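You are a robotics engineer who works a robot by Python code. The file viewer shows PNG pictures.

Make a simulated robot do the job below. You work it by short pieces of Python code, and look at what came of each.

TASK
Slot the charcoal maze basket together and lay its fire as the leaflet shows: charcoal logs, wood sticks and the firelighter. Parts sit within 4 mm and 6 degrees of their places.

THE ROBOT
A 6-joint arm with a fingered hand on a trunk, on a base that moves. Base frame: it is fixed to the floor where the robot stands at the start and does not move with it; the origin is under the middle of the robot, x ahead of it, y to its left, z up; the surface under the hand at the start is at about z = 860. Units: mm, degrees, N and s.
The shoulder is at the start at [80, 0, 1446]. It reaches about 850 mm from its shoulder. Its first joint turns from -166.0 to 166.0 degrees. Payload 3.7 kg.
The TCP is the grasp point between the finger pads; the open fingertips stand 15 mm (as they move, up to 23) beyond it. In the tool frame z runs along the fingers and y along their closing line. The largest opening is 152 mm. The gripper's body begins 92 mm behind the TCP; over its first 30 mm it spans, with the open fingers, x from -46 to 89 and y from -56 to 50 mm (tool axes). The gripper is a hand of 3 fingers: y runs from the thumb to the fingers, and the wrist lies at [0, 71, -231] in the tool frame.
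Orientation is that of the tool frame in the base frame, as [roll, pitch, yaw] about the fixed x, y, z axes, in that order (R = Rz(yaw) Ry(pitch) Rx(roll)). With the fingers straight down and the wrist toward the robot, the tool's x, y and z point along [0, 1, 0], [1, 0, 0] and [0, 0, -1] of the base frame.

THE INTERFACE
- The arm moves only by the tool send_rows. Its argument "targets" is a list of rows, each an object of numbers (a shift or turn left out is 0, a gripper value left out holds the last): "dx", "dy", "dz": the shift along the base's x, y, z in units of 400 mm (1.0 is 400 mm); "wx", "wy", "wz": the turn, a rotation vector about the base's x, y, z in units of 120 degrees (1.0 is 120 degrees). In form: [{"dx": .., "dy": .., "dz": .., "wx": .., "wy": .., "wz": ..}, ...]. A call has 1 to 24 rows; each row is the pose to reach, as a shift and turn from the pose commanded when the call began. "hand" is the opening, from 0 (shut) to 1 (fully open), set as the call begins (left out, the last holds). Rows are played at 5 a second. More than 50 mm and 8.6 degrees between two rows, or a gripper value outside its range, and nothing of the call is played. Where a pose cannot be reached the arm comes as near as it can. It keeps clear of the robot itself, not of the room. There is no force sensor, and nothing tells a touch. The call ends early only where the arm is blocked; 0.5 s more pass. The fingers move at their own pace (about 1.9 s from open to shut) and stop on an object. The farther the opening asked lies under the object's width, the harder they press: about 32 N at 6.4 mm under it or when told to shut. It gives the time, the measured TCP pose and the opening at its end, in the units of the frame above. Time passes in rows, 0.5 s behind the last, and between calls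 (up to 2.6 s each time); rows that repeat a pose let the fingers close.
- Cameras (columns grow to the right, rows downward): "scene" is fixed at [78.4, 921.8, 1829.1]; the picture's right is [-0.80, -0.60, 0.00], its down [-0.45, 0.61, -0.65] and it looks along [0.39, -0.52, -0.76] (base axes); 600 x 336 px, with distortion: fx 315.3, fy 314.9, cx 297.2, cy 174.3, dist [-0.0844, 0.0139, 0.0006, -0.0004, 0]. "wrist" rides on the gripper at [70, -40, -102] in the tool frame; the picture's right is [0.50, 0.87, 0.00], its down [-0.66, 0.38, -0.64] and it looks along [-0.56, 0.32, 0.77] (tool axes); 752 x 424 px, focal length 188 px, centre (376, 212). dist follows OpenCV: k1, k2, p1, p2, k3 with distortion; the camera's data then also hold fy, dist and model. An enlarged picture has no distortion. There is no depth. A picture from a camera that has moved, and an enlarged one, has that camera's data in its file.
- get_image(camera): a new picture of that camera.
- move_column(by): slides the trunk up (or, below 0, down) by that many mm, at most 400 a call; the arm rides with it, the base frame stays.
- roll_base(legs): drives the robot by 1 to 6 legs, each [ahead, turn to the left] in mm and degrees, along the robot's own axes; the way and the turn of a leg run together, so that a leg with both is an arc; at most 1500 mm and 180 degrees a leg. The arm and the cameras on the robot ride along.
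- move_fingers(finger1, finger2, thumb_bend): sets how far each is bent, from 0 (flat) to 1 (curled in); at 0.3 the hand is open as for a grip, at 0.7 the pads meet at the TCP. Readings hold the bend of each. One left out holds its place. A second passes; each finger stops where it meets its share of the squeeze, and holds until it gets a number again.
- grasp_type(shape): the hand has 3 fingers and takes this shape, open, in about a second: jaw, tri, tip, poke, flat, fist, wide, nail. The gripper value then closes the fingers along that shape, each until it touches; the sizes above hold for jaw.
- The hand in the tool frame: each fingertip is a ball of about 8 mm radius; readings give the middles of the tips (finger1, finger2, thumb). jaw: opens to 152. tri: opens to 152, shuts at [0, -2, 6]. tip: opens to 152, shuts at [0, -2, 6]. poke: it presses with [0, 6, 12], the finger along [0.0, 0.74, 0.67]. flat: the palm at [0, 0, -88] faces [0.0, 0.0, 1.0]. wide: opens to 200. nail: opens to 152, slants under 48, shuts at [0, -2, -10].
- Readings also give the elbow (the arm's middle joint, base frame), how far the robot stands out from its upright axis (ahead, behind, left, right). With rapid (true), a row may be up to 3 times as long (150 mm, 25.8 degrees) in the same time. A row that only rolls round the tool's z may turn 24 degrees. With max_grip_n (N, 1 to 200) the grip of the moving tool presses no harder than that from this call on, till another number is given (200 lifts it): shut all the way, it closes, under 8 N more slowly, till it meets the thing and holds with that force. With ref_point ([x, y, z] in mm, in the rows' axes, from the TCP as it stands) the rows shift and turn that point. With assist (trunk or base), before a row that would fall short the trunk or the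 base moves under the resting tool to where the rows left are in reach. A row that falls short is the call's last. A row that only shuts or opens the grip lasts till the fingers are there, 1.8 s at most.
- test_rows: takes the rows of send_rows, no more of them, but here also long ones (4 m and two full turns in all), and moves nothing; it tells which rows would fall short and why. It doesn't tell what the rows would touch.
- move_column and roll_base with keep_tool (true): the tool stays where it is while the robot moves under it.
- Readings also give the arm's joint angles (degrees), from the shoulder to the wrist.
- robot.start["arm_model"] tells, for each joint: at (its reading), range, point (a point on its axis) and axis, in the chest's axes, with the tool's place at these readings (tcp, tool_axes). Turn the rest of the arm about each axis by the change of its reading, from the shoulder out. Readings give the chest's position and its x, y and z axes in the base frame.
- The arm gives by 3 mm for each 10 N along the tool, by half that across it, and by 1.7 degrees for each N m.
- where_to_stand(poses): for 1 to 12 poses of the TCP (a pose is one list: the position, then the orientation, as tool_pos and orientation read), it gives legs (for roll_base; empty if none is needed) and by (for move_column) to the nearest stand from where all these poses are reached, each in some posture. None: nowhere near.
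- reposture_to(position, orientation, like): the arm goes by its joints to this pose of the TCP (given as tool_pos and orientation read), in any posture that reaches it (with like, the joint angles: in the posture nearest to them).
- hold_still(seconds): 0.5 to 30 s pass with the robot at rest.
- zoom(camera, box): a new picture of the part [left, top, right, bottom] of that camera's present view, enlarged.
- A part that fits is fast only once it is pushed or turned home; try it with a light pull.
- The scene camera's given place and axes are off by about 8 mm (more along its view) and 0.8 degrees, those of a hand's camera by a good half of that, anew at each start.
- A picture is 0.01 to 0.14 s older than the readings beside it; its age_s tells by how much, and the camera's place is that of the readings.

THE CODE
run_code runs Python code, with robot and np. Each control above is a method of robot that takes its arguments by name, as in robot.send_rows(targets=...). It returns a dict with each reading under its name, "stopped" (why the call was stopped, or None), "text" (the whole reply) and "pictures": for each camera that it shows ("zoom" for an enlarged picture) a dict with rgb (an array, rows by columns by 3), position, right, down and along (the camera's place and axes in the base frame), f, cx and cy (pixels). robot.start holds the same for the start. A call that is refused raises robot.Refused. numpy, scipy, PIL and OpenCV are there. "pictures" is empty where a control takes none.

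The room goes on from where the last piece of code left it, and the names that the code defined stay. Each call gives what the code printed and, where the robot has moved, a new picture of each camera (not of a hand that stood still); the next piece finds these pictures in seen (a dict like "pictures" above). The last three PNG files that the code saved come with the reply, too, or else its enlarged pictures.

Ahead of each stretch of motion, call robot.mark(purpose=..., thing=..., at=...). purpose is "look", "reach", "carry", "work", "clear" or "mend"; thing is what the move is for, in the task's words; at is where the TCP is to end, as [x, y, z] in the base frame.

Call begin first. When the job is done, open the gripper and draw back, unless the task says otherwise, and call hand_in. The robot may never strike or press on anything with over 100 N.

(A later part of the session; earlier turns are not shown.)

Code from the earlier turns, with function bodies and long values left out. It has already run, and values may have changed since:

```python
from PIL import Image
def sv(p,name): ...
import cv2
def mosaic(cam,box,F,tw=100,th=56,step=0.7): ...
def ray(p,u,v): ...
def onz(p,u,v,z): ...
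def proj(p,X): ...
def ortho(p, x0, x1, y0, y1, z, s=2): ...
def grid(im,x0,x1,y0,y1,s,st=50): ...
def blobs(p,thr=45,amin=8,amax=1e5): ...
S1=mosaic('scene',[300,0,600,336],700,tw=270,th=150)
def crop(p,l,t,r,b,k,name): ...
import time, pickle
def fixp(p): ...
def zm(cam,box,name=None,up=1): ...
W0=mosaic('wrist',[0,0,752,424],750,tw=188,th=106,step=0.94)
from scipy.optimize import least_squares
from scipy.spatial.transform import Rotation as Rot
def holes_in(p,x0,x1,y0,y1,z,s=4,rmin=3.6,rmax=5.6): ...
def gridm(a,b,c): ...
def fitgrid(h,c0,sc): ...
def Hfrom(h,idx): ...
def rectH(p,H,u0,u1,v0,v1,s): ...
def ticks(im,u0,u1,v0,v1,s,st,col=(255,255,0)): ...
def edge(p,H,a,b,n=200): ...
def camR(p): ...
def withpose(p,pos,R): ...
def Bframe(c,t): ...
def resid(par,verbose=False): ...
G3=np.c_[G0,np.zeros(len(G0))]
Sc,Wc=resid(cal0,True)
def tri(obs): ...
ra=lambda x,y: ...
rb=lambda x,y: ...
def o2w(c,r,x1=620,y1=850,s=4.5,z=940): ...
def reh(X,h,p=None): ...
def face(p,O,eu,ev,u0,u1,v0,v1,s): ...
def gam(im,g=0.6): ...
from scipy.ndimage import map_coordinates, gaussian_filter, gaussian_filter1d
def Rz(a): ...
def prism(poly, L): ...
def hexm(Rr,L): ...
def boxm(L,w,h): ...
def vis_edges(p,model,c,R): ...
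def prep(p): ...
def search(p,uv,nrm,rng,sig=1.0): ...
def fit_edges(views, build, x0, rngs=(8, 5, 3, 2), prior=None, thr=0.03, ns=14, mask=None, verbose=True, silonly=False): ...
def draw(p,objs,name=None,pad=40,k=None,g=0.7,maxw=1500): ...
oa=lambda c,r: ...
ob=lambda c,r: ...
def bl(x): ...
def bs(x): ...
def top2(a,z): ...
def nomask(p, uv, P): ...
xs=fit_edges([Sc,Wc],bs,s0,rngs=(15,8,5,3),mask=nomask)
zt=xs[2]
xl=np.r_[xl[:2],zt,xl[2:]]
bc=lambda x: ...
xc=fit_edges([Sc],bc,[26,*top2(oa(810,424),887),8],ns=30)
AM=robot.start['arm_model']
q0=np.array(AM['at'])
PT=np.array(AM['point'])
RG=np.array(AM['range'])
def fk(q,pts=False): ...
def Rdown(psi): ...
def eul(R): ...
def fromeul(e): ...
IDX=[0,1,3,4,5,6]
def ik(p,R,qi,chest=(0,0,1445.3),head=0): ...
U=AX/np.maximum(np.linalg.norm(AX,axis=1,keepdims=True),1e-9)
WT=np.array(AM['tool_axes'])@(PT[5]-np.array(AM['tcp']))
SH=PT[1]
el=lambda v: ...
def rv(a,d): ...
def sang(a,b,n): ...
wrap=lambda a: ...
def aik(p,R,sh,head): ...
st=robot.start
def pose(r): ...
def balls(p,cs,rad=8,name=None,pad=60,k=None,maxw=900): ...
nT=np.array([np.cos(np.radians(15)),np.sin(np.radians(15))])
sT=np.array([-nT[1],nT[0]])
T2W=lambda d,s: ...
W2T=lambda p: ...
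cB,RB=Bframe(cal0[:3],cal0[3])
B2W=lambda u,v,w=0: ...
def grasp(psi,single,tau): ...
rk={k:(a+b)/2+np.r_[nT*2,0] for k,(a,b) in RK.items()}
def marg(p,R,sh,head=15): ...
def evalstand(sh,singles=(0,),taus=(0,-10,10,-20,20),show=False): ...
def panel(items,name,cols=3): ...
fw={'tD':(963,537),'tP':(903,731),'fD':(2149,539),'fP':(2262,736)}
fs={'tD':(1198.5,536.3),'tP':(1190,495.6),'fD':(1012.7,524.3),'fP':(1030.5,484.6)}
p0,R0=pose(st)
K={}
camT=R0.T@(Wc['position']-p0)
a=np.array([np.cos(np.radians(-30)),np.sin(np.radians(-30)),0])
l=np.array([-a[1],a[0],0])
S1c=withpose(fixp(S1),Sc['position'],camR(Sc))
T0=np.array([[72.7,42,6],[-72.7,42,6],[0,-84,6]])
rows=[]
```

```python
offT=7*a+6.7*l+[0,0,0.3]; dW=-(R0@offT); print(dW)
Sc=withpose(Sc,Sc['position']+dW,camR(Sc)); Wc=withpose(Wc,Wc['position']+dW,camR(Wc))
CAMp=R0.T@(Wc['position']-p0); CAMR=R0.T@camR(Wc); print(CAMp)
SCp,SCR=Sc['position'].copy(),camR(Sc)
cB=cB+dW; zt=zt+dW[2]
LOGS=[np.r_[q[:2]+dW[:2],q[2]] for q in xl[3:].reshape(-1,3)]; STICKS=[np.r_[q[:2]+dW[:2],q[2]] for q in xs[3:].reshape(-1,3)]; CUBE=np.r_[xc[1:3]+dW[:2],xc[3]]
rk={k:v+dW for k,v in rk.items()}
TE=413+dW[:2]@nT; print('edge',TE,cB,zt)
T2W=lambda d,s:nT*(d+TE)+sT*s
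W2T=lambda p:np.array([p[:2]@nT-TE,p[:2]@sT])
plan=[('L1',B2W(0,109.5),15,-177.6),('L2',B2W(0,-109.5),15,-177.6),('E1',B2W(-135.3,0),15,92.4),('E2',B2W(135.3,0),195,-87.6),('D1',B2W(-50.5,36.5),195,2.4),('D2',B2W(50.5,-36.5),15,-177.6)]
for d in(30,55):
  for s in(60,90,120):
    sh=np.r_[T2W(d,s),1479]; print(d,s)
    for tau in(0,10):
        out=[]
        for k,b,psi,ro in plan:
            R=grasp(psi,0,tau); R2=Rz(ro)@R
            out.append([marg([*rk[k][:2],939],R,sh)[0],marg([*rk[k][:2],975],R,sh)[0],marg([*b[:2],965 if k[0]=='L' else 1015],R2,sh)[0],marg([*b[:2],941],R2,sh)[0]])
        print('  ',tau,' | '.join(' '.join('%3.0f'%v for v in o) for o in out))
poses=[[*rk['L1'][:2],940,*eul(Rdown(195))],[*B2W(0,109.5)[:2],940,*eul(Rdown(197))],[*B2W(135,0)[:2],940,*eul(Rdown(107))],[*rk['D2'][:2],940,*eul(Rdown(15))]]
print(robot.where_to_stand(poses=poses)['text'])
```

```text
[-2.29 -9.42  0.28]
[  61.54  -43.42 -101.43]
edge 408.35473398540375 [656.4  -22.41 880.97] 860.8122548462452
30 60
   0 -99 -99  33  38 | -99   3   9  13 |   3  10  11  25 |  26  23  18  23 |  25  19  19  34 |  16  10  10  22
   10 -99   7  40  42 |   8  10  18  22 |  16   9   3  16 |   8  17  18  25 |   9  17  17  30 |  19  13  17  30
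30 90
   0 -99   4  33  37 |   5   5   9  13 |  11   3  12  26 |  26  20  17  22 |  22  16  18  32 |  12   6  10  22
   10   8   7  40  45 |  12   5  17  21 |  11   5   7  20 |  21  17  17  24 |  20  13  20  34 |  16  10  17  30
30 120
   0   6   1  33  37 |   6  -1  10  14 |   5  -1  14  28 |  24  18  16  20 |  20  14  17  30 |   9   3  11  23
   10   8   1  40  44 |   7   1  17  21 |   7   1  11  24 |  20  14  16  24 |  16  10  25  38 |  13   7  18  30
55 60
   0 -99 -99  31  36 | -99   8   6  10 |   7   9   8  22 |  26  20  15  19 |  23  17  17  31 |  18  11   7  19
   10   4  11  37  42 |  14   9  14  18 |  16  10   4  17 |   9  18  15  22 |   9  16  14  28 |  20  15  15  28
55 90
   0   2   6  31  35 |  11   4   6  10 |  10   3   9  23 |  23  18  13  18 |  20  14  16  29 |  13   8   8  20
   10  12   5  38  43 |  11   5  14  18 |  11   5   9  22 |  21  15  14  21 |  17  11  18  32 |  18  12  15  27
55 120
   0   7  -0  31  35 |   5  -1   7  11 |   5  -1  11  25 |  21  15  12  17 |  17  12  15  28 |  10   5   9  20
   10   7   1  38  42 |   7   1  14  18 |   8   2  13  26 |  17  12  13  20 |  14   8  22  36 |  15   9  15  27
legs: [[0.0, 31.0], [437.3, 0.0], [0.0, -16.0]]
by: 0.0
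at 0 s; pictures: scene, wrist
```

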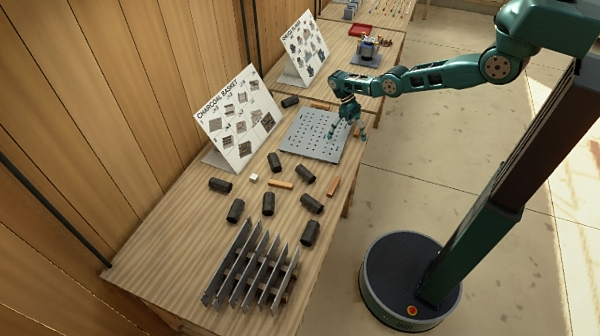

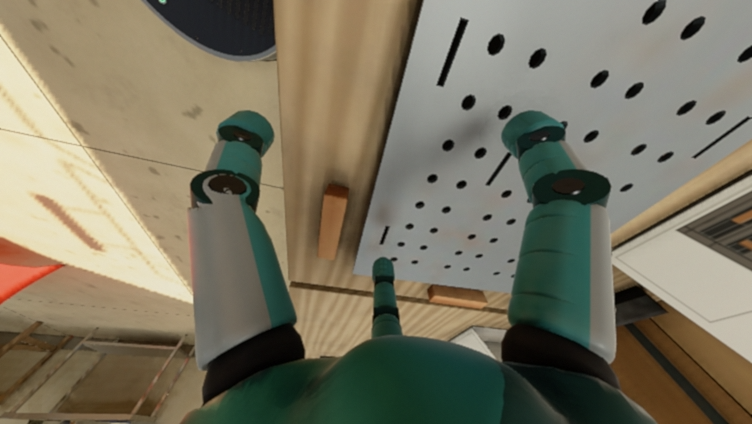

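```python
from scipy.spatial.transform import Slerp
from scipy.ndimage import maximum_filter1d
last=robot.start
cmd=[np.array([533.7,-62.0,922.6]),Rdown(0)]
def shoulder(r=None):
    r=r or last; ax=np.array(r['chest axes']); return np.array(r['chest position'])+ax.T@np.array([79.9,0,0.1]),np.degrees(np.arctan2(ax[0][1],ax[0][0]))
def yawof(R):
    # yaw of the tool after taking the tilt out
    z=R[:,2]; ax=np.cross(z,[0,0,-1.]); s=np.linalg.norm(ax)
    T=rv(ax/s,np.degrees(np.arctan2(s,-z[2]))) if s>1e-9 else np.eye(3); y=T@R[:,1]; return np.degrees(np.arctan2(y[1],y[0]))
def ang(A,B): return np.degrees(np.linalg.norm(Rot.from_matrix(A@B.T).as_rotvec()))
def rounded(pts,rad):
    pts=[np.array(p,float) for p in pts]; out=[pts[0]]
    for i in range(1,len(pts)-1):
        a,b,c=pts[i-1],pts[i],pts[i+1]; la,lc=np.linalg.norm(a-b),np.linalg.norm(c-b)
        r=rad[i-1] if np.ndim(rad) else rad
        A=b+(a-b)/la*min(r,la*(0.5 if i>1 else 1)); C=b+(c-b)/lc*min(r,lc*(0.5 if i<len(pts)-2 else 1))
        for t in np.linspace(0,1,12): out.append((1-t)**2*A+2*t*(1-t)*b+t*t*C)
    out.append(pts[-1]); out=np.array(out); s=np.r_[0,np.cumsum(np.linalg.norm(np.diff(out,axis=0),axis=1))]
    ss=np.linspace(0,s[-1],240); return np.stack([np.interp(ss,s,out[:,k]) for k in range(3)],1),ss
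def path(pts,R1,dyaw=None,rad=40,hold=(0,0),start=None,lim=-110,sh=None,step=46,dang=8.0,shape=1.0,slow=(0.5,0.4)):
    p0_,R0_=start or cmd; P,s=rounded([p0_]+list(pts),rad); shp,hd=sh or shoulder()
    y0,y1=yawof(R0_),yawof(R1); dy=wrap(y1-y0)
    if dyaw is not None: dy+=360*np.round((dyaw-dy)/360)
    t=np.clip((s-hold[0])/max(1e-6,s[-1]-hold[0]-hold[1]),0,1)**shape; t=0.5*t+0.5*(3*t*t-2*t**3)
    sl=Slerp([0,1],Rot.from_matrix([Rdown(y0).T@R0_,Rdown(y1).T@R1]))(t).as_matrix()
    Rs=[Rdown(y0+dy*ti)@m for ti,m in zip(t,sl)]
    be=np.zeros(len(P)); axs=[]
    for i,(p,R) in enumerate(zip(P,Rs)):
        d=p+R@WT-shp; ax=np.array([d[1],-d[0],0]); ax/=np.linalg.norm(ax); axs.append(ax)
        for b in np.arange(0,50,1.):
            so,m=aik(p,rv(ax,b)@R,shp,hd)
            if so and m>1.0 and so[0][1][5]>lim: break
        be[i]=b
    if be.max()>0:
        b2=gaussian_filter1d(maximum_filter1d(be,25),8,mode='nearest'); w=np.clip(np.minimum((s-hold[0]*0.7)/25,(s[-1]-s-hold[1]*0.7)/25),0,1); be=b2*w
    Rs=[rv(ax,b)@R for ax,b,R in zip(axs,be,Rs)]
    c=np.array([max(np.linalg.norm(P[i+1]-P[i])/step,ang(Rs[i+1],Rs[i])/dang) for i in range(len(P)-1)]); cs=np.r_[0,np.cumsum(c)]
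    w=np.minimum(1,np.minimum(slow[0]+cs[:-1]*0.6,slow[1]+(cs[-1]-cs[1:])*0.5)); cs=np.r_[0,np.cumsum(c/w)]
    n=max(1,int(np.ceil(cs[-1]))); fi=np.interp(np.linspace(0,cs[-1],n+1)[1:],cs,np.arange(len(P)))
    SL=Slerp(np.arange(len(P)),Rot.from_matrix(Rs))(fi).as_matrix()
    return [(np.array([np.interp(f,np.arange(len(P)),P[:,k]) for k in range(3)]),R) for f,R in zip(fi,SL)]
def show(rows,sh=None,every=1):
    shp,hd=sh or shoulder()
    for i,(p,R) in enumerate(rows):
        if i%every and i!=len(rows)-1: continue
        so,m=aik(p,R,shp,hd)
        print(i,p.round(0),'T',W2T(p).round(0),'yaw %.0f tilt %.0f'%(yawof(R),np.degrees(np.arccos(np.clip(-R[2,2],-1,1)))),(so[0][1][IDX].round(0),round(so[0][0])) if so else 'OUT %.0f'%m)
def torows(rows,c=None):
    p0_,R0_=c or cmd; out=[]
    for p,R in rows:
        d=(p-p0_)/400; w=np.degrees(Rot.from_matrix(R@R0_.T).as_rotvec())/120
        out.append(dict(dx=d[0],dy=d[1],dz=d[2],wx=w[0],wy=w[1],wz=w[2]))
    return [{k:float(v) for k,v in r.items()} for r in out]
def rep(r):
    p,R=pose(r); print('t',r['time'],'pos',p,'err',p-cmd[0],'rot',np.degrees(Rot.from_matrix(R@cmd[1].T).as_rotvec()),'w',r['width'],'bend',r['bend'],'stop',r['stopped'])
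    print('  tips',r['fingertips'],'q',r['joint angles'],'chest',r['chest position'])
def go(rows,**kw):
    global last,cmd
    n=len(rows); k=int(np.ceil(n/24)); b=np.linspace(0,n,k+1).astype(int)
    for j in range(k):
        part=rows[b[j]:b[j+1]]
        while len(part)>1 and False: pass
        r=robot.send_rows(targets=torows(part),**(kw if j==0 else {})); last=r; cmd=[np.array(part[-1][0]),np.array(part[-1][1])]
        if r['stopped']: print('STOPPED',r['text']); rep(r); raise RuntimeError('stopped')
    rep(last); return last
def resync(r):
    global last,cmd
    last=r; cmd=list(pose(r))
cS=T2W(-25,85); print(cS)
Lloc=Rz(-15)@(np.r_[rk['L1'][:2]-cS,0]); print(Lloc)
sh0=(np.array([80,0,1478.4]),0)
Rv=rv(np.array([np.sin(np.radians(63)),-np.cos(np.radians(63)),0]),6)@grasp(0,0,10)
rows=path([[500,60,1005],[430,270,1005],[Lloc[0],Lloc[1],1005]],Rv,start=(cmd[0]+[0,0,33],cmd[1]),sh=sh0,rad=120,lim=-111)
show(rows,sh0)
def arcs(x):
    p=np.zeros(2);h=0
    for L,t in((x[0],x[1]),(x[0],15-x[1])):
        t_=np.radians(t); ch=L*np.sinc(t_/2/np.pi); p=p+ch*np.array([np.cos(h+t_/2),np.sin(h+t_/2)]); h+=t_
    return p-cS
xa=least_squares(arcs,[200,45]).x; print(xa)
```

```text
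[348.29 181.32]
[301.4  433.14   0.  ]
0 [533. -59. 957.] T [  91. -195.] yaw 0 tilt 4 (array([   6.,   41.,   45.,   -5., -122.,   -8.]), -7)
1 [532. -55. 958.] T [  91. -191.] yaw 0 tilt 11 (array([   6.,   33.,   62.,   -5., -123.,   -7.]), -8)
2 [530. -50. 960.] T [  91. -186.] yaw 0 tilt 19 (array([   6.,   26.,   75.,   -4., -121.,   -7.]), -6)
3 [529. -46. 962.] T [  91. -181.] yaw 0 tilt 27 (array([   5.,   19.,   85.,   -3., -117.,   -6.]), -2)
4 [528. -41. 964.] T [  91. -176.] yaw 0 tilt 35 (array([   5.,   13.,   93.,   -3., -111.,   -5.]), 4)
5 [520. -12. 975.] T [  91. -146.] yaw 0 tilt 40 (array([   2.,    9.,  100.,   -0., -109.,   -2.]), 6)
6 [508.  30. 987.] T [  90. -102.] yaw 1 tilt 42 (array([  -3.,    6.,  105.,    3., -109.,    2.]), 6)
7 [495.  73. 997.] T [ 88. -58.] yaw 1 tilt 43 (array([  -7.,    4.,  109.,    7., -110.,    6.]), 5)
8 [ 481.  116. 1003.] T [ 86. -12.] yaw 2 tilt 44 (array([ -12.,    3.,  111.,   12., -110.,   10.]), 5)
9 [ 467.  160. 1005.] T [84. 33.] yaw 2 tilt 44 (array([ -17.,    3.,  111.,   16., -109.,   15.]), 6)
10 [ 451.  202. 1005.] T [80. 79.] yaw 3 tilt 44 (array([ -21.,    4.,  110.,   20., -109.,   19.]), 6)
11 [ 432.  244. 1005.] T [ 72. 124.] yaw 3 tilt 43 (array([ -26.,    5.,  108.,   24., -108.,   24.]), 7)
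12 [ 410.  284. 1005.] T [ 62. 168.] yaw 3 tilt 41 (array([ -31.,    7.,  106.,   28., -108.,   29.]), 7)
13 [ 386.  323. 1005.] T [ 48. 212.] yaw 2 tilt 39 (array([ -37.,   10.,  103.,   32., -108.,   35.]), 7)
14 [ 359.  360. 1005.] T [ 32. 255.] yaw 2 tilt 35 (array([ -42.,   13.,   99.,   35., -108.,   42.]), 7)
15 [ 331.  396. 1005.] T [ 14. 297.] yaw 1 tilt 31 (array([ -47.,   17.,   93.,   37., -108.,   49.]), 7)
16 [ 313.  418. 1005.] T [  2. 323.] yaw 1 tilt 25 (array([ -51.,   23.,   86.,   39., -110.,   55.]), 5)
17 [ 306.  427. 1005.] T [ -2. 333.] yaw 0 tilt 19 (array([ -52.,   27.,   78.,   40., -112.,   58.]), 3)
18 [ 301.  433. 1005.] T [ -5. 340.] yaw 0 tilt 16 (array([ -53.,   31.,   73.,   41., -112.,   60.]), 3)
[200.94  47.45]
at 0 s; pictures: none, as the robot has not moved
```

```python
from scipy.interpolate import CubicSpline
from scipy.sparse import lil_matrix
KS=[np.array([[0,-u[2],u[1]],[u[2],0,-u[0]],[-u[1],u[0],0]]) for u in U]; TA=np.array(AM['tool_axes']).T; TC=np.array(AM['tcp'])
def fkb(Q,sh):
    shp,hd=sh; n=len(Q); R=np.tile(Rz(hd),(n,1,1)); t=np.tile(shp-Rz(hd)@SH,(n,1)); J=[]
    for j,i in enumerate(IDX):
        J.append(R@PT[i]+t)
        th=np.radians(Q[:,j]-q0[i])[:,None,None]; Ri=np.eye(3)+np.sin(th)*KS[i]+(1-np.cos(th))*(KS[i]@KS[i])
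        t=t+np.einsum('nij,nj->ni',R,PT[i]-Ri@PT[i]); R=R@Ri
    return R@TC+t,R@TA,J
def sdbox(P,c,R,h):
    q=np.abs((P-c)@R)-h; return np.linalg.norm(np.maximum(q,0),axis=-1)+np.minimum(q.max(-1),0)
OB={}
OB['table']=(np.r_[T2W(310,170),zt-50],Rz(15),np.array([310,620,50.]))
lp=[q+dW for q in (onz(Sc,449,768,zt)-dW,onz(Sc,721,423,zt)-dW)]; 
eu_=(lp[1]-lp[0])/np.linalg.norm(lp[1]-lp[0]); en_=np.cross([0,0,1.],eu_); tl=np.radians(29); eup=en_*np.sin(tl)+np.array([0,0,np.cos(tl)])
OB['leaflet']=((lp[0]+lp[1])/2+eup*150,np.stack([eu_,eup,np.cross(eu_,eup)],1),np.array([205,152,5.]))
OB['leafstand']=((lp[0]+lp[1])/2+en_*95+[0,0,2],np.stack([eu_,en_,[0,0,1]],1),np.array([205,95,3.]))
OB['wall']=(np.r_[T2W(680,170),1300],Rz(15),np.array([50,1500,800.]))
OB['base']=(cB-[0,0,10],RB,np.array([163,133.3,10.]))
PL={'L':309.5,'E':258.2,'D':208.8}
for k in rk: OB[k]=(np.r_[rk[k][:2],947-43],Rz(-75),np.array([PL[k[0]]/2,2,43.]))
OB['rack']=(np.r_[T2W(178,518),zt+18],Rz(15),np.array([125,52,18.]))
for i,q in enumerate(LOGS): OB['log%d'%i]=(np.r_[q[:2],zt+20],Rz(q[2]),np.array([42.5,22.6,20]))
OB['log8']=(np.array([1010,-65,zt+20]),Rz(-35),np.array([50,35,20.]))
for i,q in enumerate(STICKS): OB['stick%d'%i]=(np.r_[q[:2],zt+11],Rz(q[2]),np.array([49,11,11.]))
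OB['cube']=(np.r_[CUBE[:2],zt+14],Rz(CUBE[2]),np.array([14,14,14.]))
print(lp)
FD=np.array([[np.cos(np.pi/6),.5,0],[-np.cos(np.pi/6),.5,0],[0,-1,0]])
def handpts(r=30):
    z=14-(r-46)**2/190; P=[];Rr=[]
    for e in FD:
        P+=[e*r+[0,0,z],e*(r*0.75+20)+[0,0,z-22],e*(r*0.45+33)+[0,0,-45]]; Rr+=[10,10,11]
    P+=[[0,0,-110],[70,-40,-104],[0,71,-231]]; Rr+=[55,24,50]
    return np.array(P,float),np.array(Rr,float)
def plan_free(A,B,sh=None,held=None,r=30,clear=14,skip=(),wt=0.04,N=16,vin=None,vout=None,bump=30,marg_=4,qa=None):
    sh=sh or shoulder()
    def sol(X):
        so,m=aik(X[0],X[1],*sh); assert so,('out of reach',X[0],m); return so[0][1][IDX]
    qa=sol(A) if qa is None else qa; qb=sol(B); HP,HR=handpts(r)
    if held is not None: HP=np.vstack([HP,held]); HR=np.r_[HR,np.zeros(len(held))]
    obs=[v for k,v in OB.items() if k not in skip]
    def dist(p,R):
        W=p[:,None]+np.einsum('nij,mj->nmi',R,HP); return np.min([sdbox(W,*o) for o in obs],0)-HR
    lo,hi=RG[IDX,0].copy(),RG[IDX,1].copy(); lo[2]=16
    ts=np.linspace(0,1,N+1)[:,None]
    de=dist(*fkb(np.array([qa,qb]),sh)[:2]).min(1); need=np.minimum(clear,np.minimum(de[0]+np.arange(N+1)*5,de[1]+np.arange(N+1)[::-1]*5))[1:-1,None]
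    def f(x):
        Q=np.vstack([qa,x.reshape(-1,6),qb]); p,R,J=fkb(Q,sh)
        dp=np.diff(p,axis=0); dr=np.degrees(Rot.from_matrix(R[1:]@R[:-1].transpose(0,2,1)).as_rotvec()); dq=np.diff(Q,axis=0)
        out=[dp/46,dr/8,dq/25,np.diff(dp,axis=0)/35,np.diff(dr,axis=0)/6,np.degrees(R[1:-1,:2,2])*wt,
             np.maximum(0,lo+marg_-Q[1:-1])*0.6,np.maximum(0,Q[1:-1]-hi+marg_)*0.6,np.maximum(0,need-dist(p[1:-1],R[1:-1]))*0.25]
        if vout is not None: out.append((dp[0]-vout*(dp[0]@vout))/15)
        if vin is not None: out.append((dp[-1]-vin*(dp[-1]@vin))/15)
        return np.concatenate([o.ravel() for o in out])
    Q=qa+(qb-qa)*ts; Q[:,1]+=np.sin(np.pi*ts[:,0])*bump/9
    x=Q[1:-1].ravel(); n=len(x)
    def jac(x):
        f0=f(x); Jm=np.zeros((len(f0),n))
        for i in range(n):
            y=x.copy(); y[i]+=1e-3; Jm[:,i]=(f(y)-f0)/1e-3
        return Jm
    res=least_squares(f,x,jac=jac,max_nfev=40,ftol=1e-4)
    Q=CubicSpline(ts[:,0],np.vstack([qa,res.x.reshape(-1,6),qb]))(np.linspace(0,1,160)); p,R,_=fkb(Q,sh); d=dist(p,R).min(1)
    print('free: len %.0f rot %.0f tilt %.0f clear %.0f (mid %.0f) jmarg %.1f'%(np.linalg.norm(np.diff(p,axis=0),axis=1).sum(),sum(ang(R[i],R[i+1]) for i in range(159)),np.degrees(np.arccos(np.clip(-R[:,2,2].max(),-1,1))),d.min(),d[20:-20].min(),np.minimum(Q-RG[IDX,0],RG[IDX,1]-Q).min()))
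    out=list(zip(p,R)); out[0]=(np.array(A[0]),A[1]); out[-1]=(np.array(B[0]),B[1]); return [(a,b,1.0) for a,b in out]
def line(A,B,speed=1.0,n=30):
    S=Slerp([0,1],Rot.from_matrix([A[1],B[1]]))(np.linspace(0,1,n)).as_matrix()
    return [(np.array(A[0])+(np.array(B[0])-A[0])*t,R,speed) for t,R in zip(np.linspace(0,1,n),S)]
def retime(D,step=47,dang=8.1,slow=(0.5,0.4)):
    D=[D[0]]+[b for a,b in zip(D[:-1],D[1:]) if np.linalg.norm(a[0]-b[0])>1e-6 or ang(a[1],b[1])>1e-6]
    P=np.array([d[0] for d in D]); Rs=[d[1] for d in D]; sp=np.array([d[2] for d in D])[1:]
    c=np.array([max(np.linalg.norm(P[i+1]-P[i])/step,ang(Rs[i+1],Rs[i])/dang) for i in range(len(P)-1)]); cs=np.r_[0,np.cumsum(c)]; cm=(cs[1:]+cs[:-1])/2
    w=np.minimum(sp,np.minimum(slow[0]+cm*0.6,slow[1]+(cs[-1]-cm)*0.5)); w=(w[None]+0.55*np.abs(cm[:,None]-cm[None])).min(1)
    cs=np.r_[0,np.cumsum(c/w)]; n=max(1,int(np.ceil(cs[-1]))); fi=np.interp(np.linspace(0,cs[-1],n+1)[1:],cs,np.arange(len(P)))
    SL=Slerp(np.arange(len(P)),Rot.from_matrix(Rs))(np.clip(fi,0,len(P)-1)).as_matrix()
    return [(np.array([np.interp(f,np.arange(len(P)),P[:,k]) for k in range(3)]),R) for f,R in zip(fi,SL)]
UP=np.array([0,0,1.])
A=(cmd[0]+[0,0,33],cmd[1])
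for z in(985,1000):
  for tau in (10,15): print(z,tau,marg([Lloc[0],Lloc[1],z],grasp(0,0,tau),sh0[0],0))
t=time.time(); D=plan_free(A,(np.array([Lloc[0],Lloc[1],995.]),grasp(0,0,10)),sh=sh0,r=60,qa=np.array(last['joint angles'])[IDX],marg_=2); print(time.time()-t)
rows=retime(D); show(rows,sh0)
```

```text
[array([787.22, 371.61, 860.81]), array([867.72, -33.1 , 860.81])]
985 10 (np.float64(4.349354698029188), array([ -53.38,   35.3 ,    0.  ,   60.6 ,   39.5 , -110.65,   59.24]))
985 15 (np.float64(5.268389061109389), array([ -51.97,   31.89,    0.  ,   65.87,   41.88, -109.73,   56.93]))
1000 10 (np.float64(1.848576538361712), array([ -53.38,   35.29,    0.  ,   63.87,   40.34, -113.15,   61.5 ]))
1000 15 (np.float64(2.9139535987236798), array([ -51.97,   31.98,    0.  ,   68.96,   42.7 , -112.09,   59.22]))
free: len 575 rot 11 tilt 10 clear 14 (mid 14) jmarg -0.2
0.7642576694488525
0 [533. -34. 949.] T [  98. -170.] yaw -0 tilt 0 (array([   4.,   51.,   22.,   -3., -113.,   -4.]), 2)
1 [530.   9. 943.] T [ 106. -128.] yaw -0 tilt 0 (array([  -1.,   50.,   23.,    1., -113.,    1.]), 2)
2 [524.  53. 940.] T [112. -85.] yaw -0 tilt 1 (array([  -6.,   49.,   24.,    4., -113.,    6.]), 2)
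3 [516.  97. 938.] T [115. -40.] yaw -1 tilt 1 (array([ -11.,   48.,   25.,    8., -113.,   12.]), 2)
4 [505. 140. 938.] T [115.   4.] yaw -1 tilt 1 (array([ -15.,   47.,   26.,   12., -113.,   17.]), 2)
5 [490. 181. 938.] T [112.  48.] yaw -1 tilt 1 (array([ -20.,   46.,   29.,   15., -113.,   22.]), 2)
6 [471. 222. 938.] T [104.  92.] yaw -1 tilt 1 (array([ -25.,   45.,   32.,   19., -113.,   28.]), 2)
7 [449. 260. 939.] T [ 93. 135.] yaw -1 tilt 1 (array([ -30.,   43.,   36.,   22., -113.,   33.]), 2)
8 [425. 297. 943.] T [ 79. 177.] yaw -1 tilt 2 (array([ -35.,   42.,   40.,   26., -113.,   39.]), 2)
9 [399. 332. 950.] T [ 63. 218.] yaw -1 tilt 3 (array([ -39.,   40.,   44.,   29., -113.,   44.]), 2)
10 [371. 365. 960.] T [ 45. 257.] yaw -1 tilt 4 (array([ -44.,   39.,   49.,   32., -113.,   49.]), 2)
11 [342. 396. 974.] T [ 24. 294.] yaw -1 tilt 6 (array([ -48.,   37.,   55.,   36., -113.,   54.]), 2)
12 [317. 419. 987.] T [  6. 323.] yaw -0 tilt 9 (array([ -51.,   36.,   60.,   39., -113.,   58.]), 2)
13 [301. 433. 995.] T [ -5. 340.] yaw 0 tilt 10 (array([ -53.,   35.,   63.,   40., -112.,   61.]), 3)
at 0 s; pictures: none, as the robot has not moved
```

```python
robot.mark(purpose='reach',thing='first long wall in the rack',at=[float(rk['L1'][0]),float(rk['L1'][1]),995.])
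r=robot.move_column(by=33); print(r['text']); last=r
cmd[0]=cmd[0]+[0,0,33]; rep(r)
D=plan_free(cmd,(np.array([Lloc[0],Lloc[1],995.]),grasp(0,0,10)),r=60,qa=np.array(last['joint angles'])[IDX],marg_=2,clear=25)
rows=retime(D); show(rows,every=3)
tr=robot.test_rows(targets=torows(rows)); print(tr['text'])
```

```text
time: 1.1
tool_pos: [533.3, -62.8, 954.8]
orientation: [180.0, -0.1, 90.1]
width: 151.7
shape: jaw
bend: [0.3, 0.3, 0.3]
fingertips: [[72.4, 41.9, 6.0], [-73.4, 41.9, 6.2], [-0.2, -84.1, 6.0]]
joint angles: [6.7, 50.1, 0.0, 25.1, -4.8, -114.9, -7.2]
elbow: [362.6, -32.7, 1285.2]
trunk travel left (down, up): [-839.0, 1.0]
robot x, y, heading: [-2.9, -2.9, -0.1]
stands out: [659.0, 268.0, 304.0, 304.0]
chest position: [0.1, 0.3, 1479.4]
chest axes: [[1.0, 0.0, -0.0003], [0.0, 1.0, 0.0001], [0.0003, -0.0001, 1.0]]
t 1.1 pos [533.3 -62.8 954.8] err [-0.4 -0.8 -0.8] rot [0.1 0.  0.1] w 151.7 bend [0.3, 0.3, 0.3] stop None
  tips [[72.4, 41.9, 6.0], [-73.4, 41.9, 6.2], [-0.2, -84.1, 6.0]] q [6.7, 50.1, 0.0, 25.1, -4.8, -114.9, -7.2] chest [0.1, 0.3, 1479.4]
free: len 577 rot 12 tilt 10 clear 25 (mid 25) jmarg 0.1
0 [535. -33. 952.] T [ 100. -170.] yaw -0 tilt 0 (array([   4.,   51.,   22.,   -2., -113.,   -4.]), 2)
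3 [522.  99. 947.] T [122. -40.] yaw -1 tilt 1 (array([ -11.,   50.,   24.,    8., -113.,   12.]), 2)
6 [479. 224. 947.] T [112.  93.] yaw -2 tilt 1 (array([ -25.,   46.,   31.,   19., -113.,   28.]), 2)
9 [404. 334. 955.] T [ 68. 218.] yaw -2 tilt 3 (array([ -39.,   41.,   44.,   29., -113.,   44.]), 2)
12 [318. 419. 987.] T [  7. 323.] yaw -0 tilt 9 (array([ -51.,   36.,   60.,   38., -113.,   58.]), 2)
13 [301. 433. 995.] T [ -5. 340.] yaw -0 tilt 10 (array([ -53.,   35.,   63.,   40., -112.,   61.]), 3)
every row is in reach
fingertips at the last pose, as now bent (base frame): [[344.0, 506.0, 1002.0], [344.0, 362.0, 977.0], [218.0, 434.0, 989.0]]
at 1 s; pictures: scene, wrist
```

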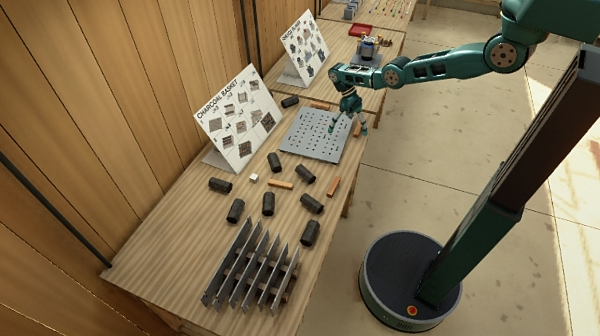

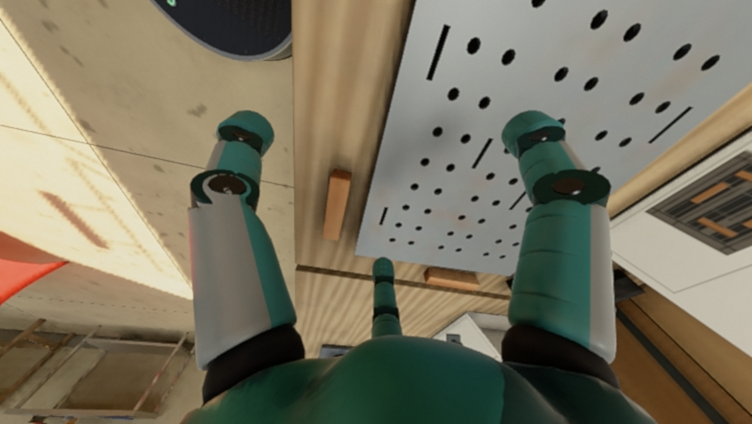

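```python
VIEWS=[]
def wview(box=(0,0,752,424),F=750,tw=188,th=106,keep=True):
    m=mosaic('wrist',list(box),F,tw=tw,th=th,step=0.94)
    # tool pose from the camera's nominal pose (finer than the rounded angles)
    Rt=camR(m)@NOMR.T; pt=np.array(last['tool_pos'],float)
    v=withpose(m,pt+Rt@CAMp,Rt@CAMR); v['tool']=(pt,Rt); v['read']={k:last[k] for k in last if k not in('pictures','text')}
    if keep: VIEWS.append(v)
    return v
def sview(box,F=1890):
    return withpose(mosaic('scene',list(box),F,step=0.85),SCp,SCR)
NOMR=R0.T@camR(W0)
Wc['tool']=(p0,R0); VIEWS.append(Wc)
V1=wview()
def pnp_base(v,s=4):
    # holes seen in v -> correspondences with the grid
    h=holes_in(v,cB[0]-190,cB[0]+190,cB[1]-200,cB[1]+200,cB[2],s=s)
    if len(h)<4: return None
    X=np.array([q[0] for q in h]); Gw=cB+G3@RB.T; d=np.linalg.norm(X[:,None]-Gw[None],axis=2); idx=d.argmin(1); ok=d.min(1)<11
    return idx[ok],np.array([q[1] for q in h])[ok]
def relocate(v,verbose=True):
    # camera pose from the base plate's holes
    v['holes']=pnp_base(v); idx,uv=v['holes']; Gw=cB+G3@RB.T
    def mk(x): return withpose(v,v['position']+x[:3],Rot.from_rotvec(np.radians(x[3:])).as_matrix()@camR(v))
    r=least_squares(lambda x:np.r_[(proj(mk(x),Gw[idx])-uv).ravel()/0.3,x[:3]/3,x[3:]/0.3],np.zeros(6),loss='soft_l1')
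    if verbose: print('holes',len(idx),'shift',r.x[:3],'rot',r.x[3:],'rms',(r.fun[:-6].std()*0.3).round(2))
    return mk(r.x)
V1r=relocate(V1)
O=lp[1]; b=(-150,0,0,110,10)
Image.fromarray(ticks(face(V1r,O+[0,0,0],eu_,eup,*b),*b,10)).save('a.png')
zm('wrist',[590,240,715,330],'b.png',1.5)
```

```text
holes 41 shift [-0.06  0.18  0.06] rot [-0.04 -0.07  0.16] rms 0.11
at 1 s; pictures: a.png, b.png
```

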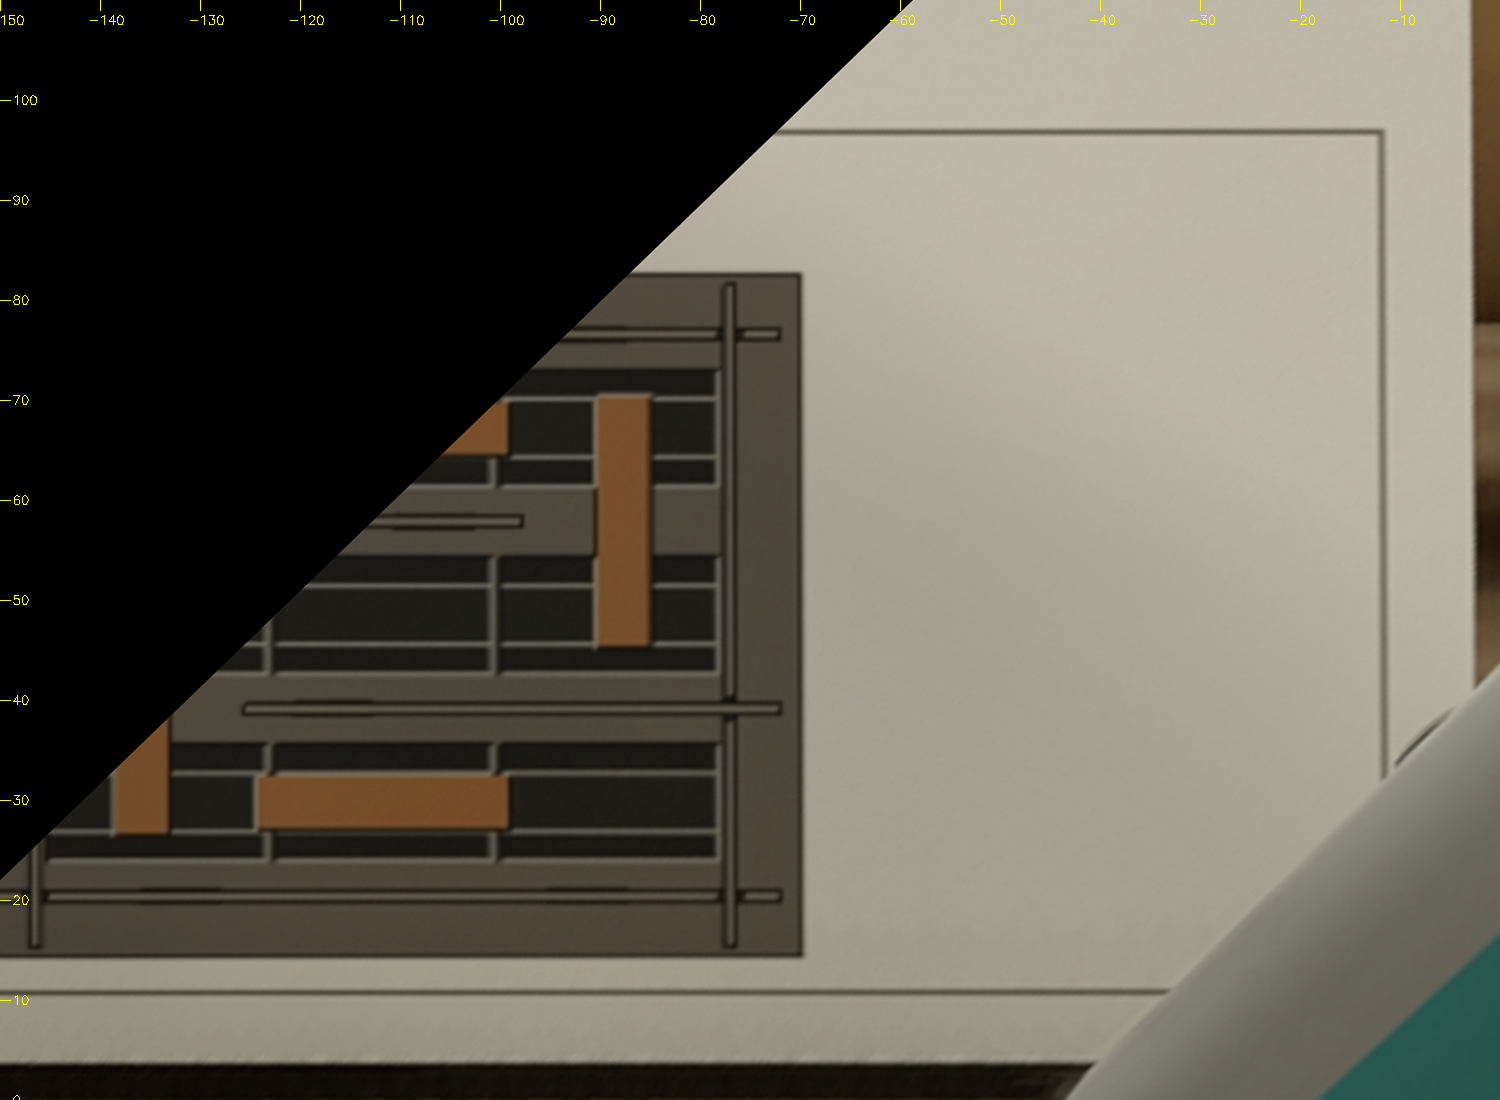

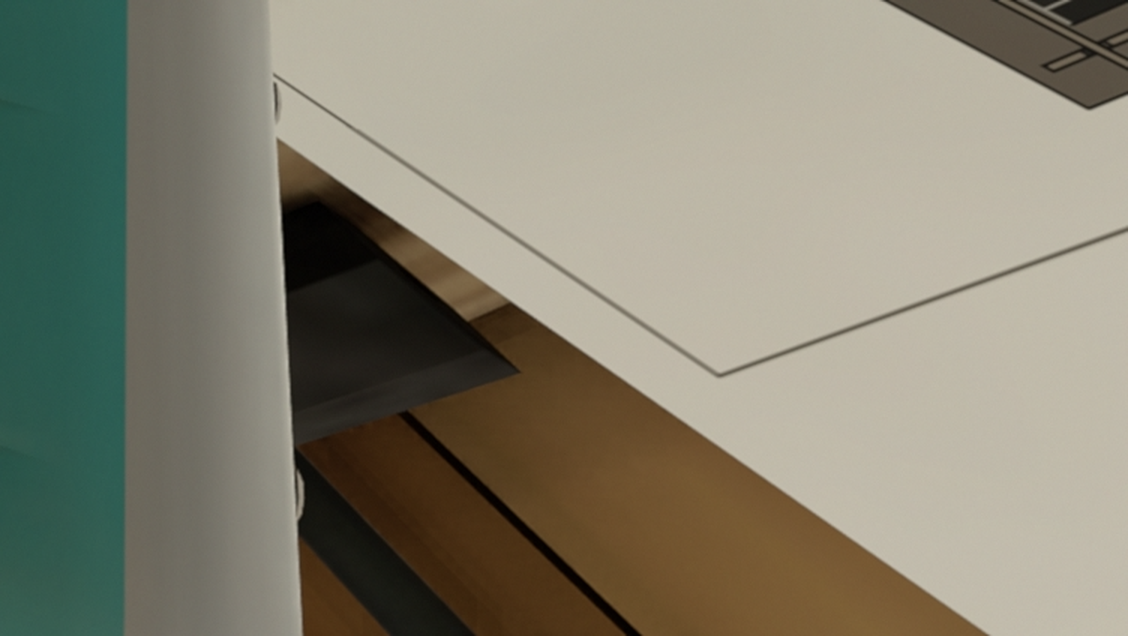

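```python
r=go(rows,hand=0.3)
V2=wview(); sv(V2,'a.png')
```

```text
t 4.4 pos [301.  431.3 994.4] err [-0.4  -1.84 -0.6 ] rot [-0.1   0.1  -0.18] w 44.6 bend [0.58, 0.58, 0.58] stop None
  tips [[26.9, 15.3, 6.4], [-27.0, 14.6, 7.4], [0.3, -31.3, 6.2]] q [-53.2, 34.9, 0.0, 63.2, 40.0, -112.5, 60.8] chest [-0.1, 0.5, 1479.4]
at 4 s; pictures: scene, wrist
```

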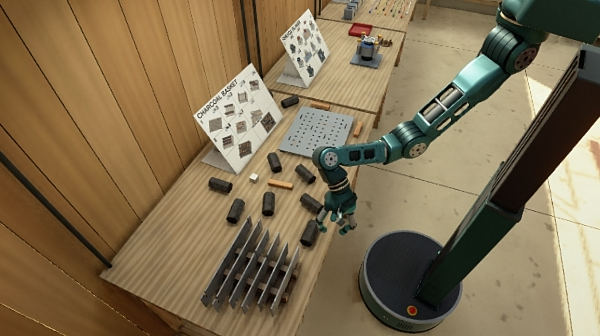

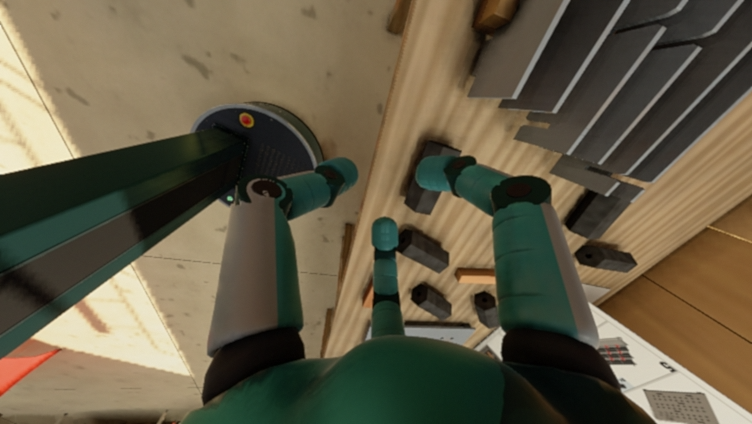

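```python
S2=sview([290,185,390,241]); sv(S2,'b.png')
p,R=pose(last)
def fplane(v,pR,k,side=0,b=(0,90,-20,100,10)):
    p,R=pR; e=R@FD[k]; n=np.cross(e,R[:,2]); n*=np.sign(n@(v['position']-p))
    return ticks(gam(face(v,p+n*side,e,-R[:,2],*b)),*b,10)
Image.fromarray(np.hstack([fplane(V2,V2['tool'],0,9),fplane(V2,V2['tool'],2,9)])).save('a.png')
Image.fromarray(np.hstack([fplane(S2,V2['tool'],0,9),fplane(S2,V2['tool'],2,9)])).save('b.png')
```

```text
at 4 s; pictures: a.png, b.png
```

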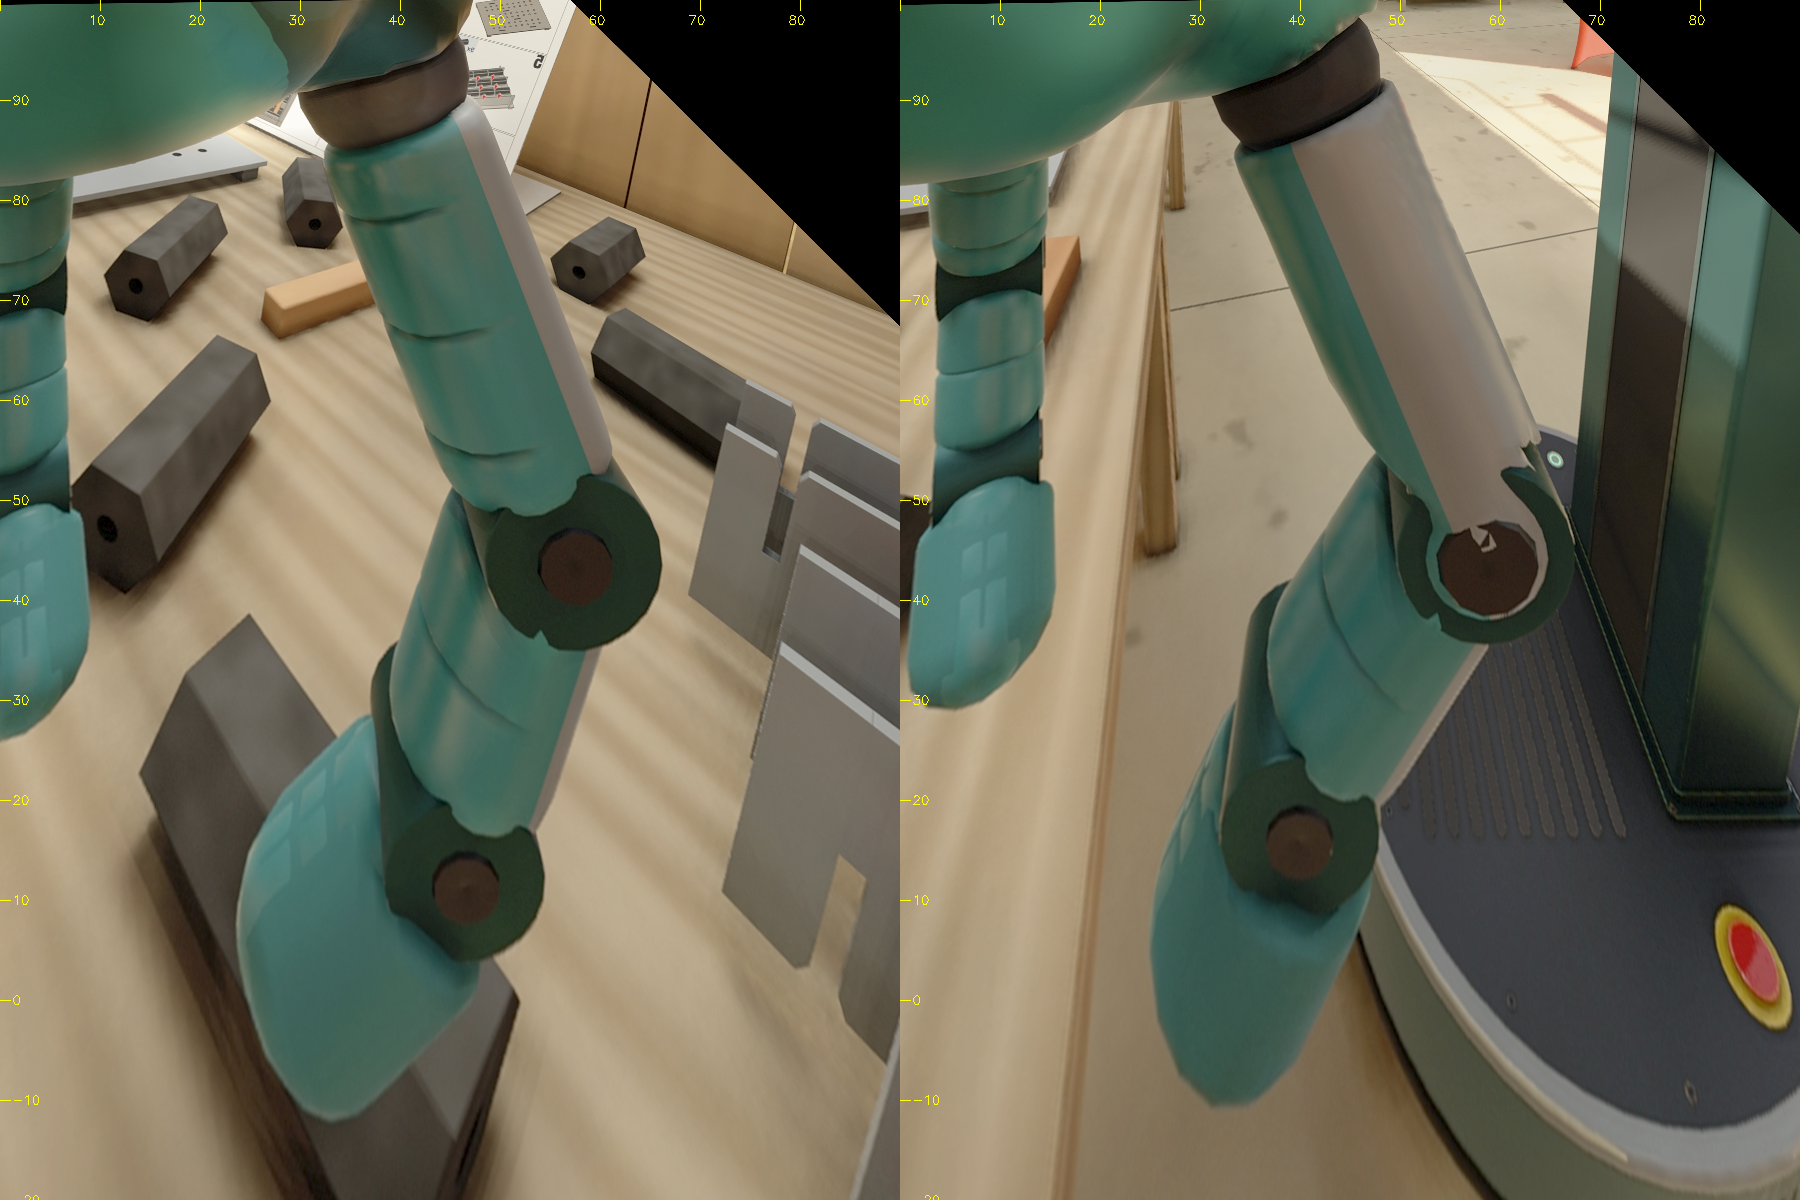

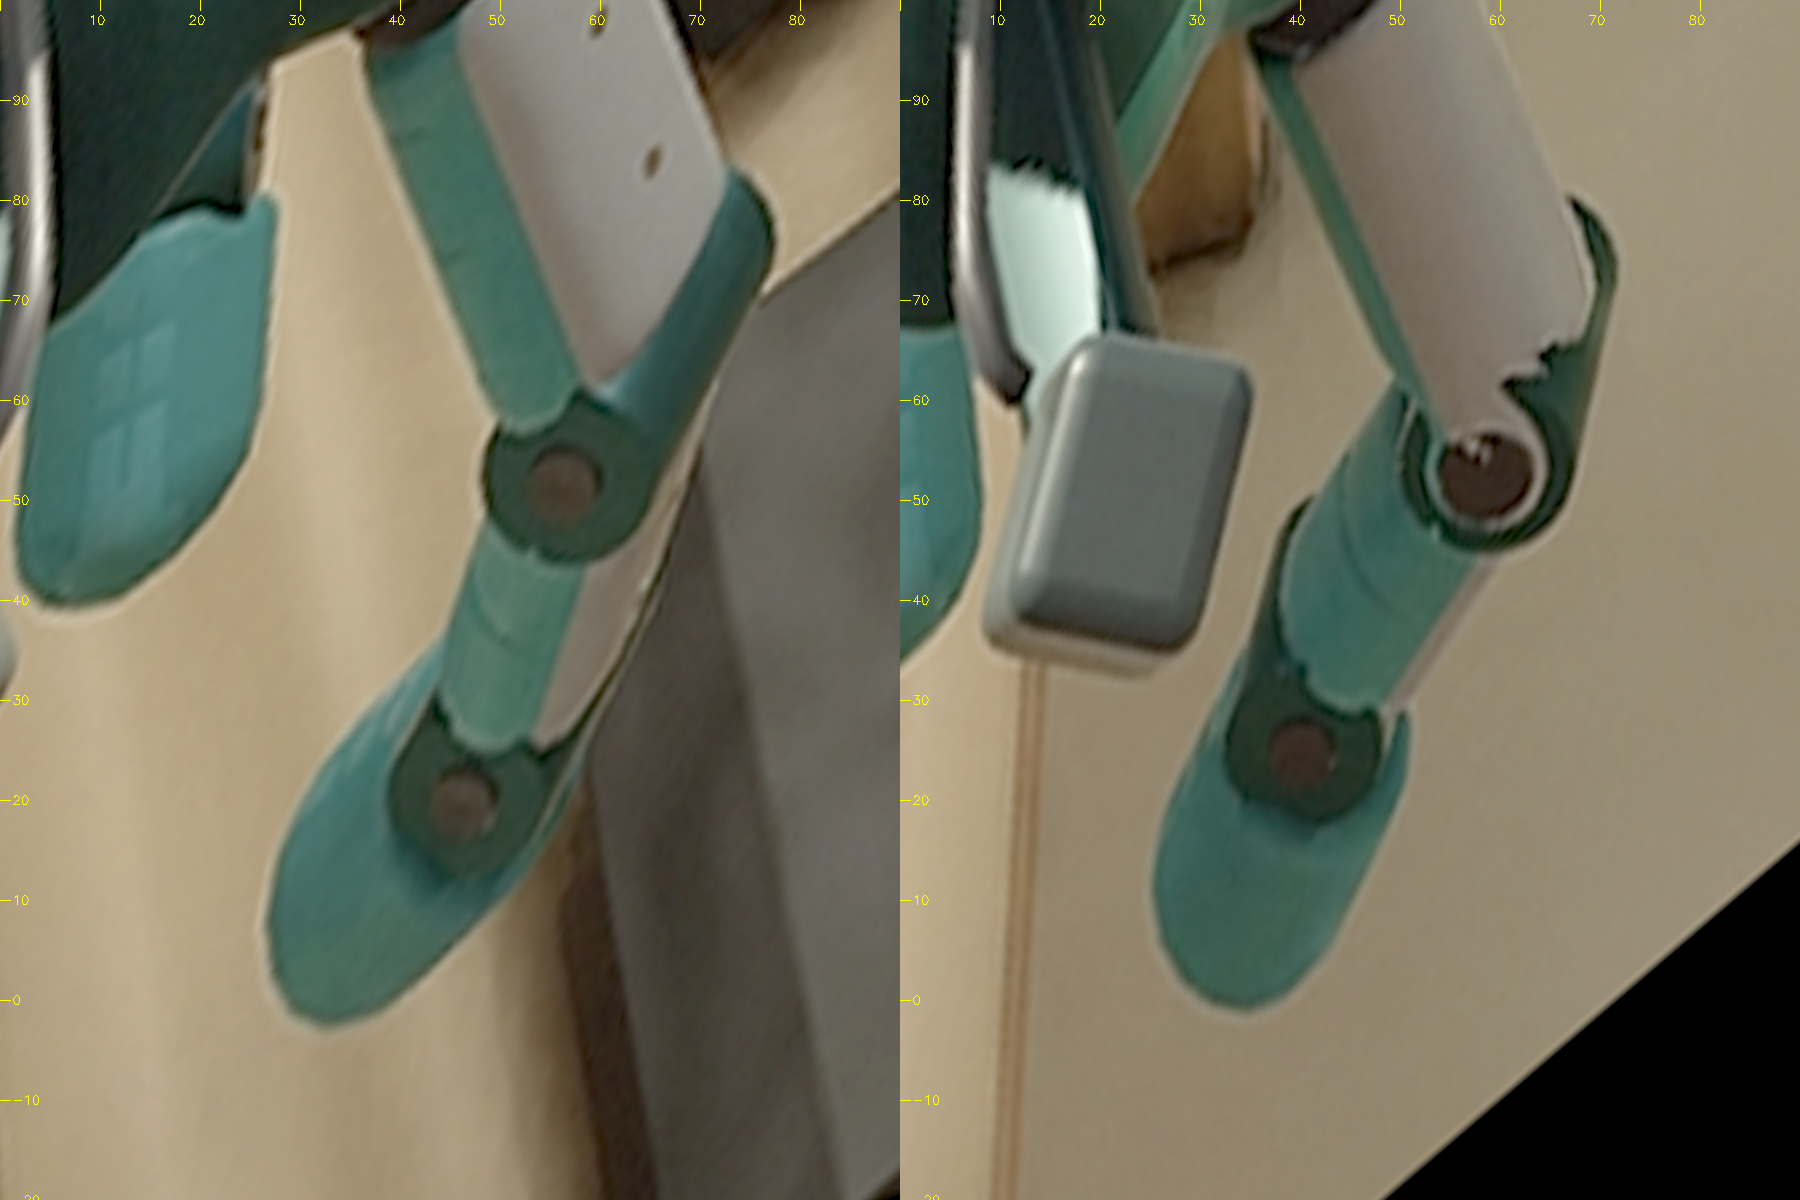

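```python
r=robot.roll_base(legs=[[float(xa[0]),float(xa[1])],[float(xa[0]),float(15-xa[1])]]); print(r['text']); resync(r)
print(W2T(shoulder()[0]),shoulder(), rk['L1'])
```

```text
time: 8.9
tool_pos: [536.5, 675.4, 994.8]
orientation: [-179.9, -10.0, 104.6]
width: 44.6
shape: jaw
bend: [0.58, 0.58, 0.58]
fingertips: [[26.9, 15.3, 6.4], [-27.0, 14.6, 7.4], [0.3, -31.3, 6.2]]
joint angles: [-53.2, 34.9, 0.0, 63.3, 40.0, -112.5, 60.8]
elbow: [516.0, 410.4, 1217.5]
trunk travel left (down, up): [-839.0, 1.0]
robot x, y, heading: [352.9, 181.7, 14.5]
stands out: [434.0, 268.0, 503.0, 304.0]
chest position: [355.0, 181.1, 1478.5]
chest axes: [[0.9672, 0.254, -0.0011], [-0.254, 0.9672, 0.0003], [0.0011, 0.0, 1.0]]
[61.32 82.65] (array([ 432.28,  201.39, 1478.51]), np.float64(14.714399932300479)) [527.32 677.71 947.28]
at 9 s; pictures: scene, wrist
```

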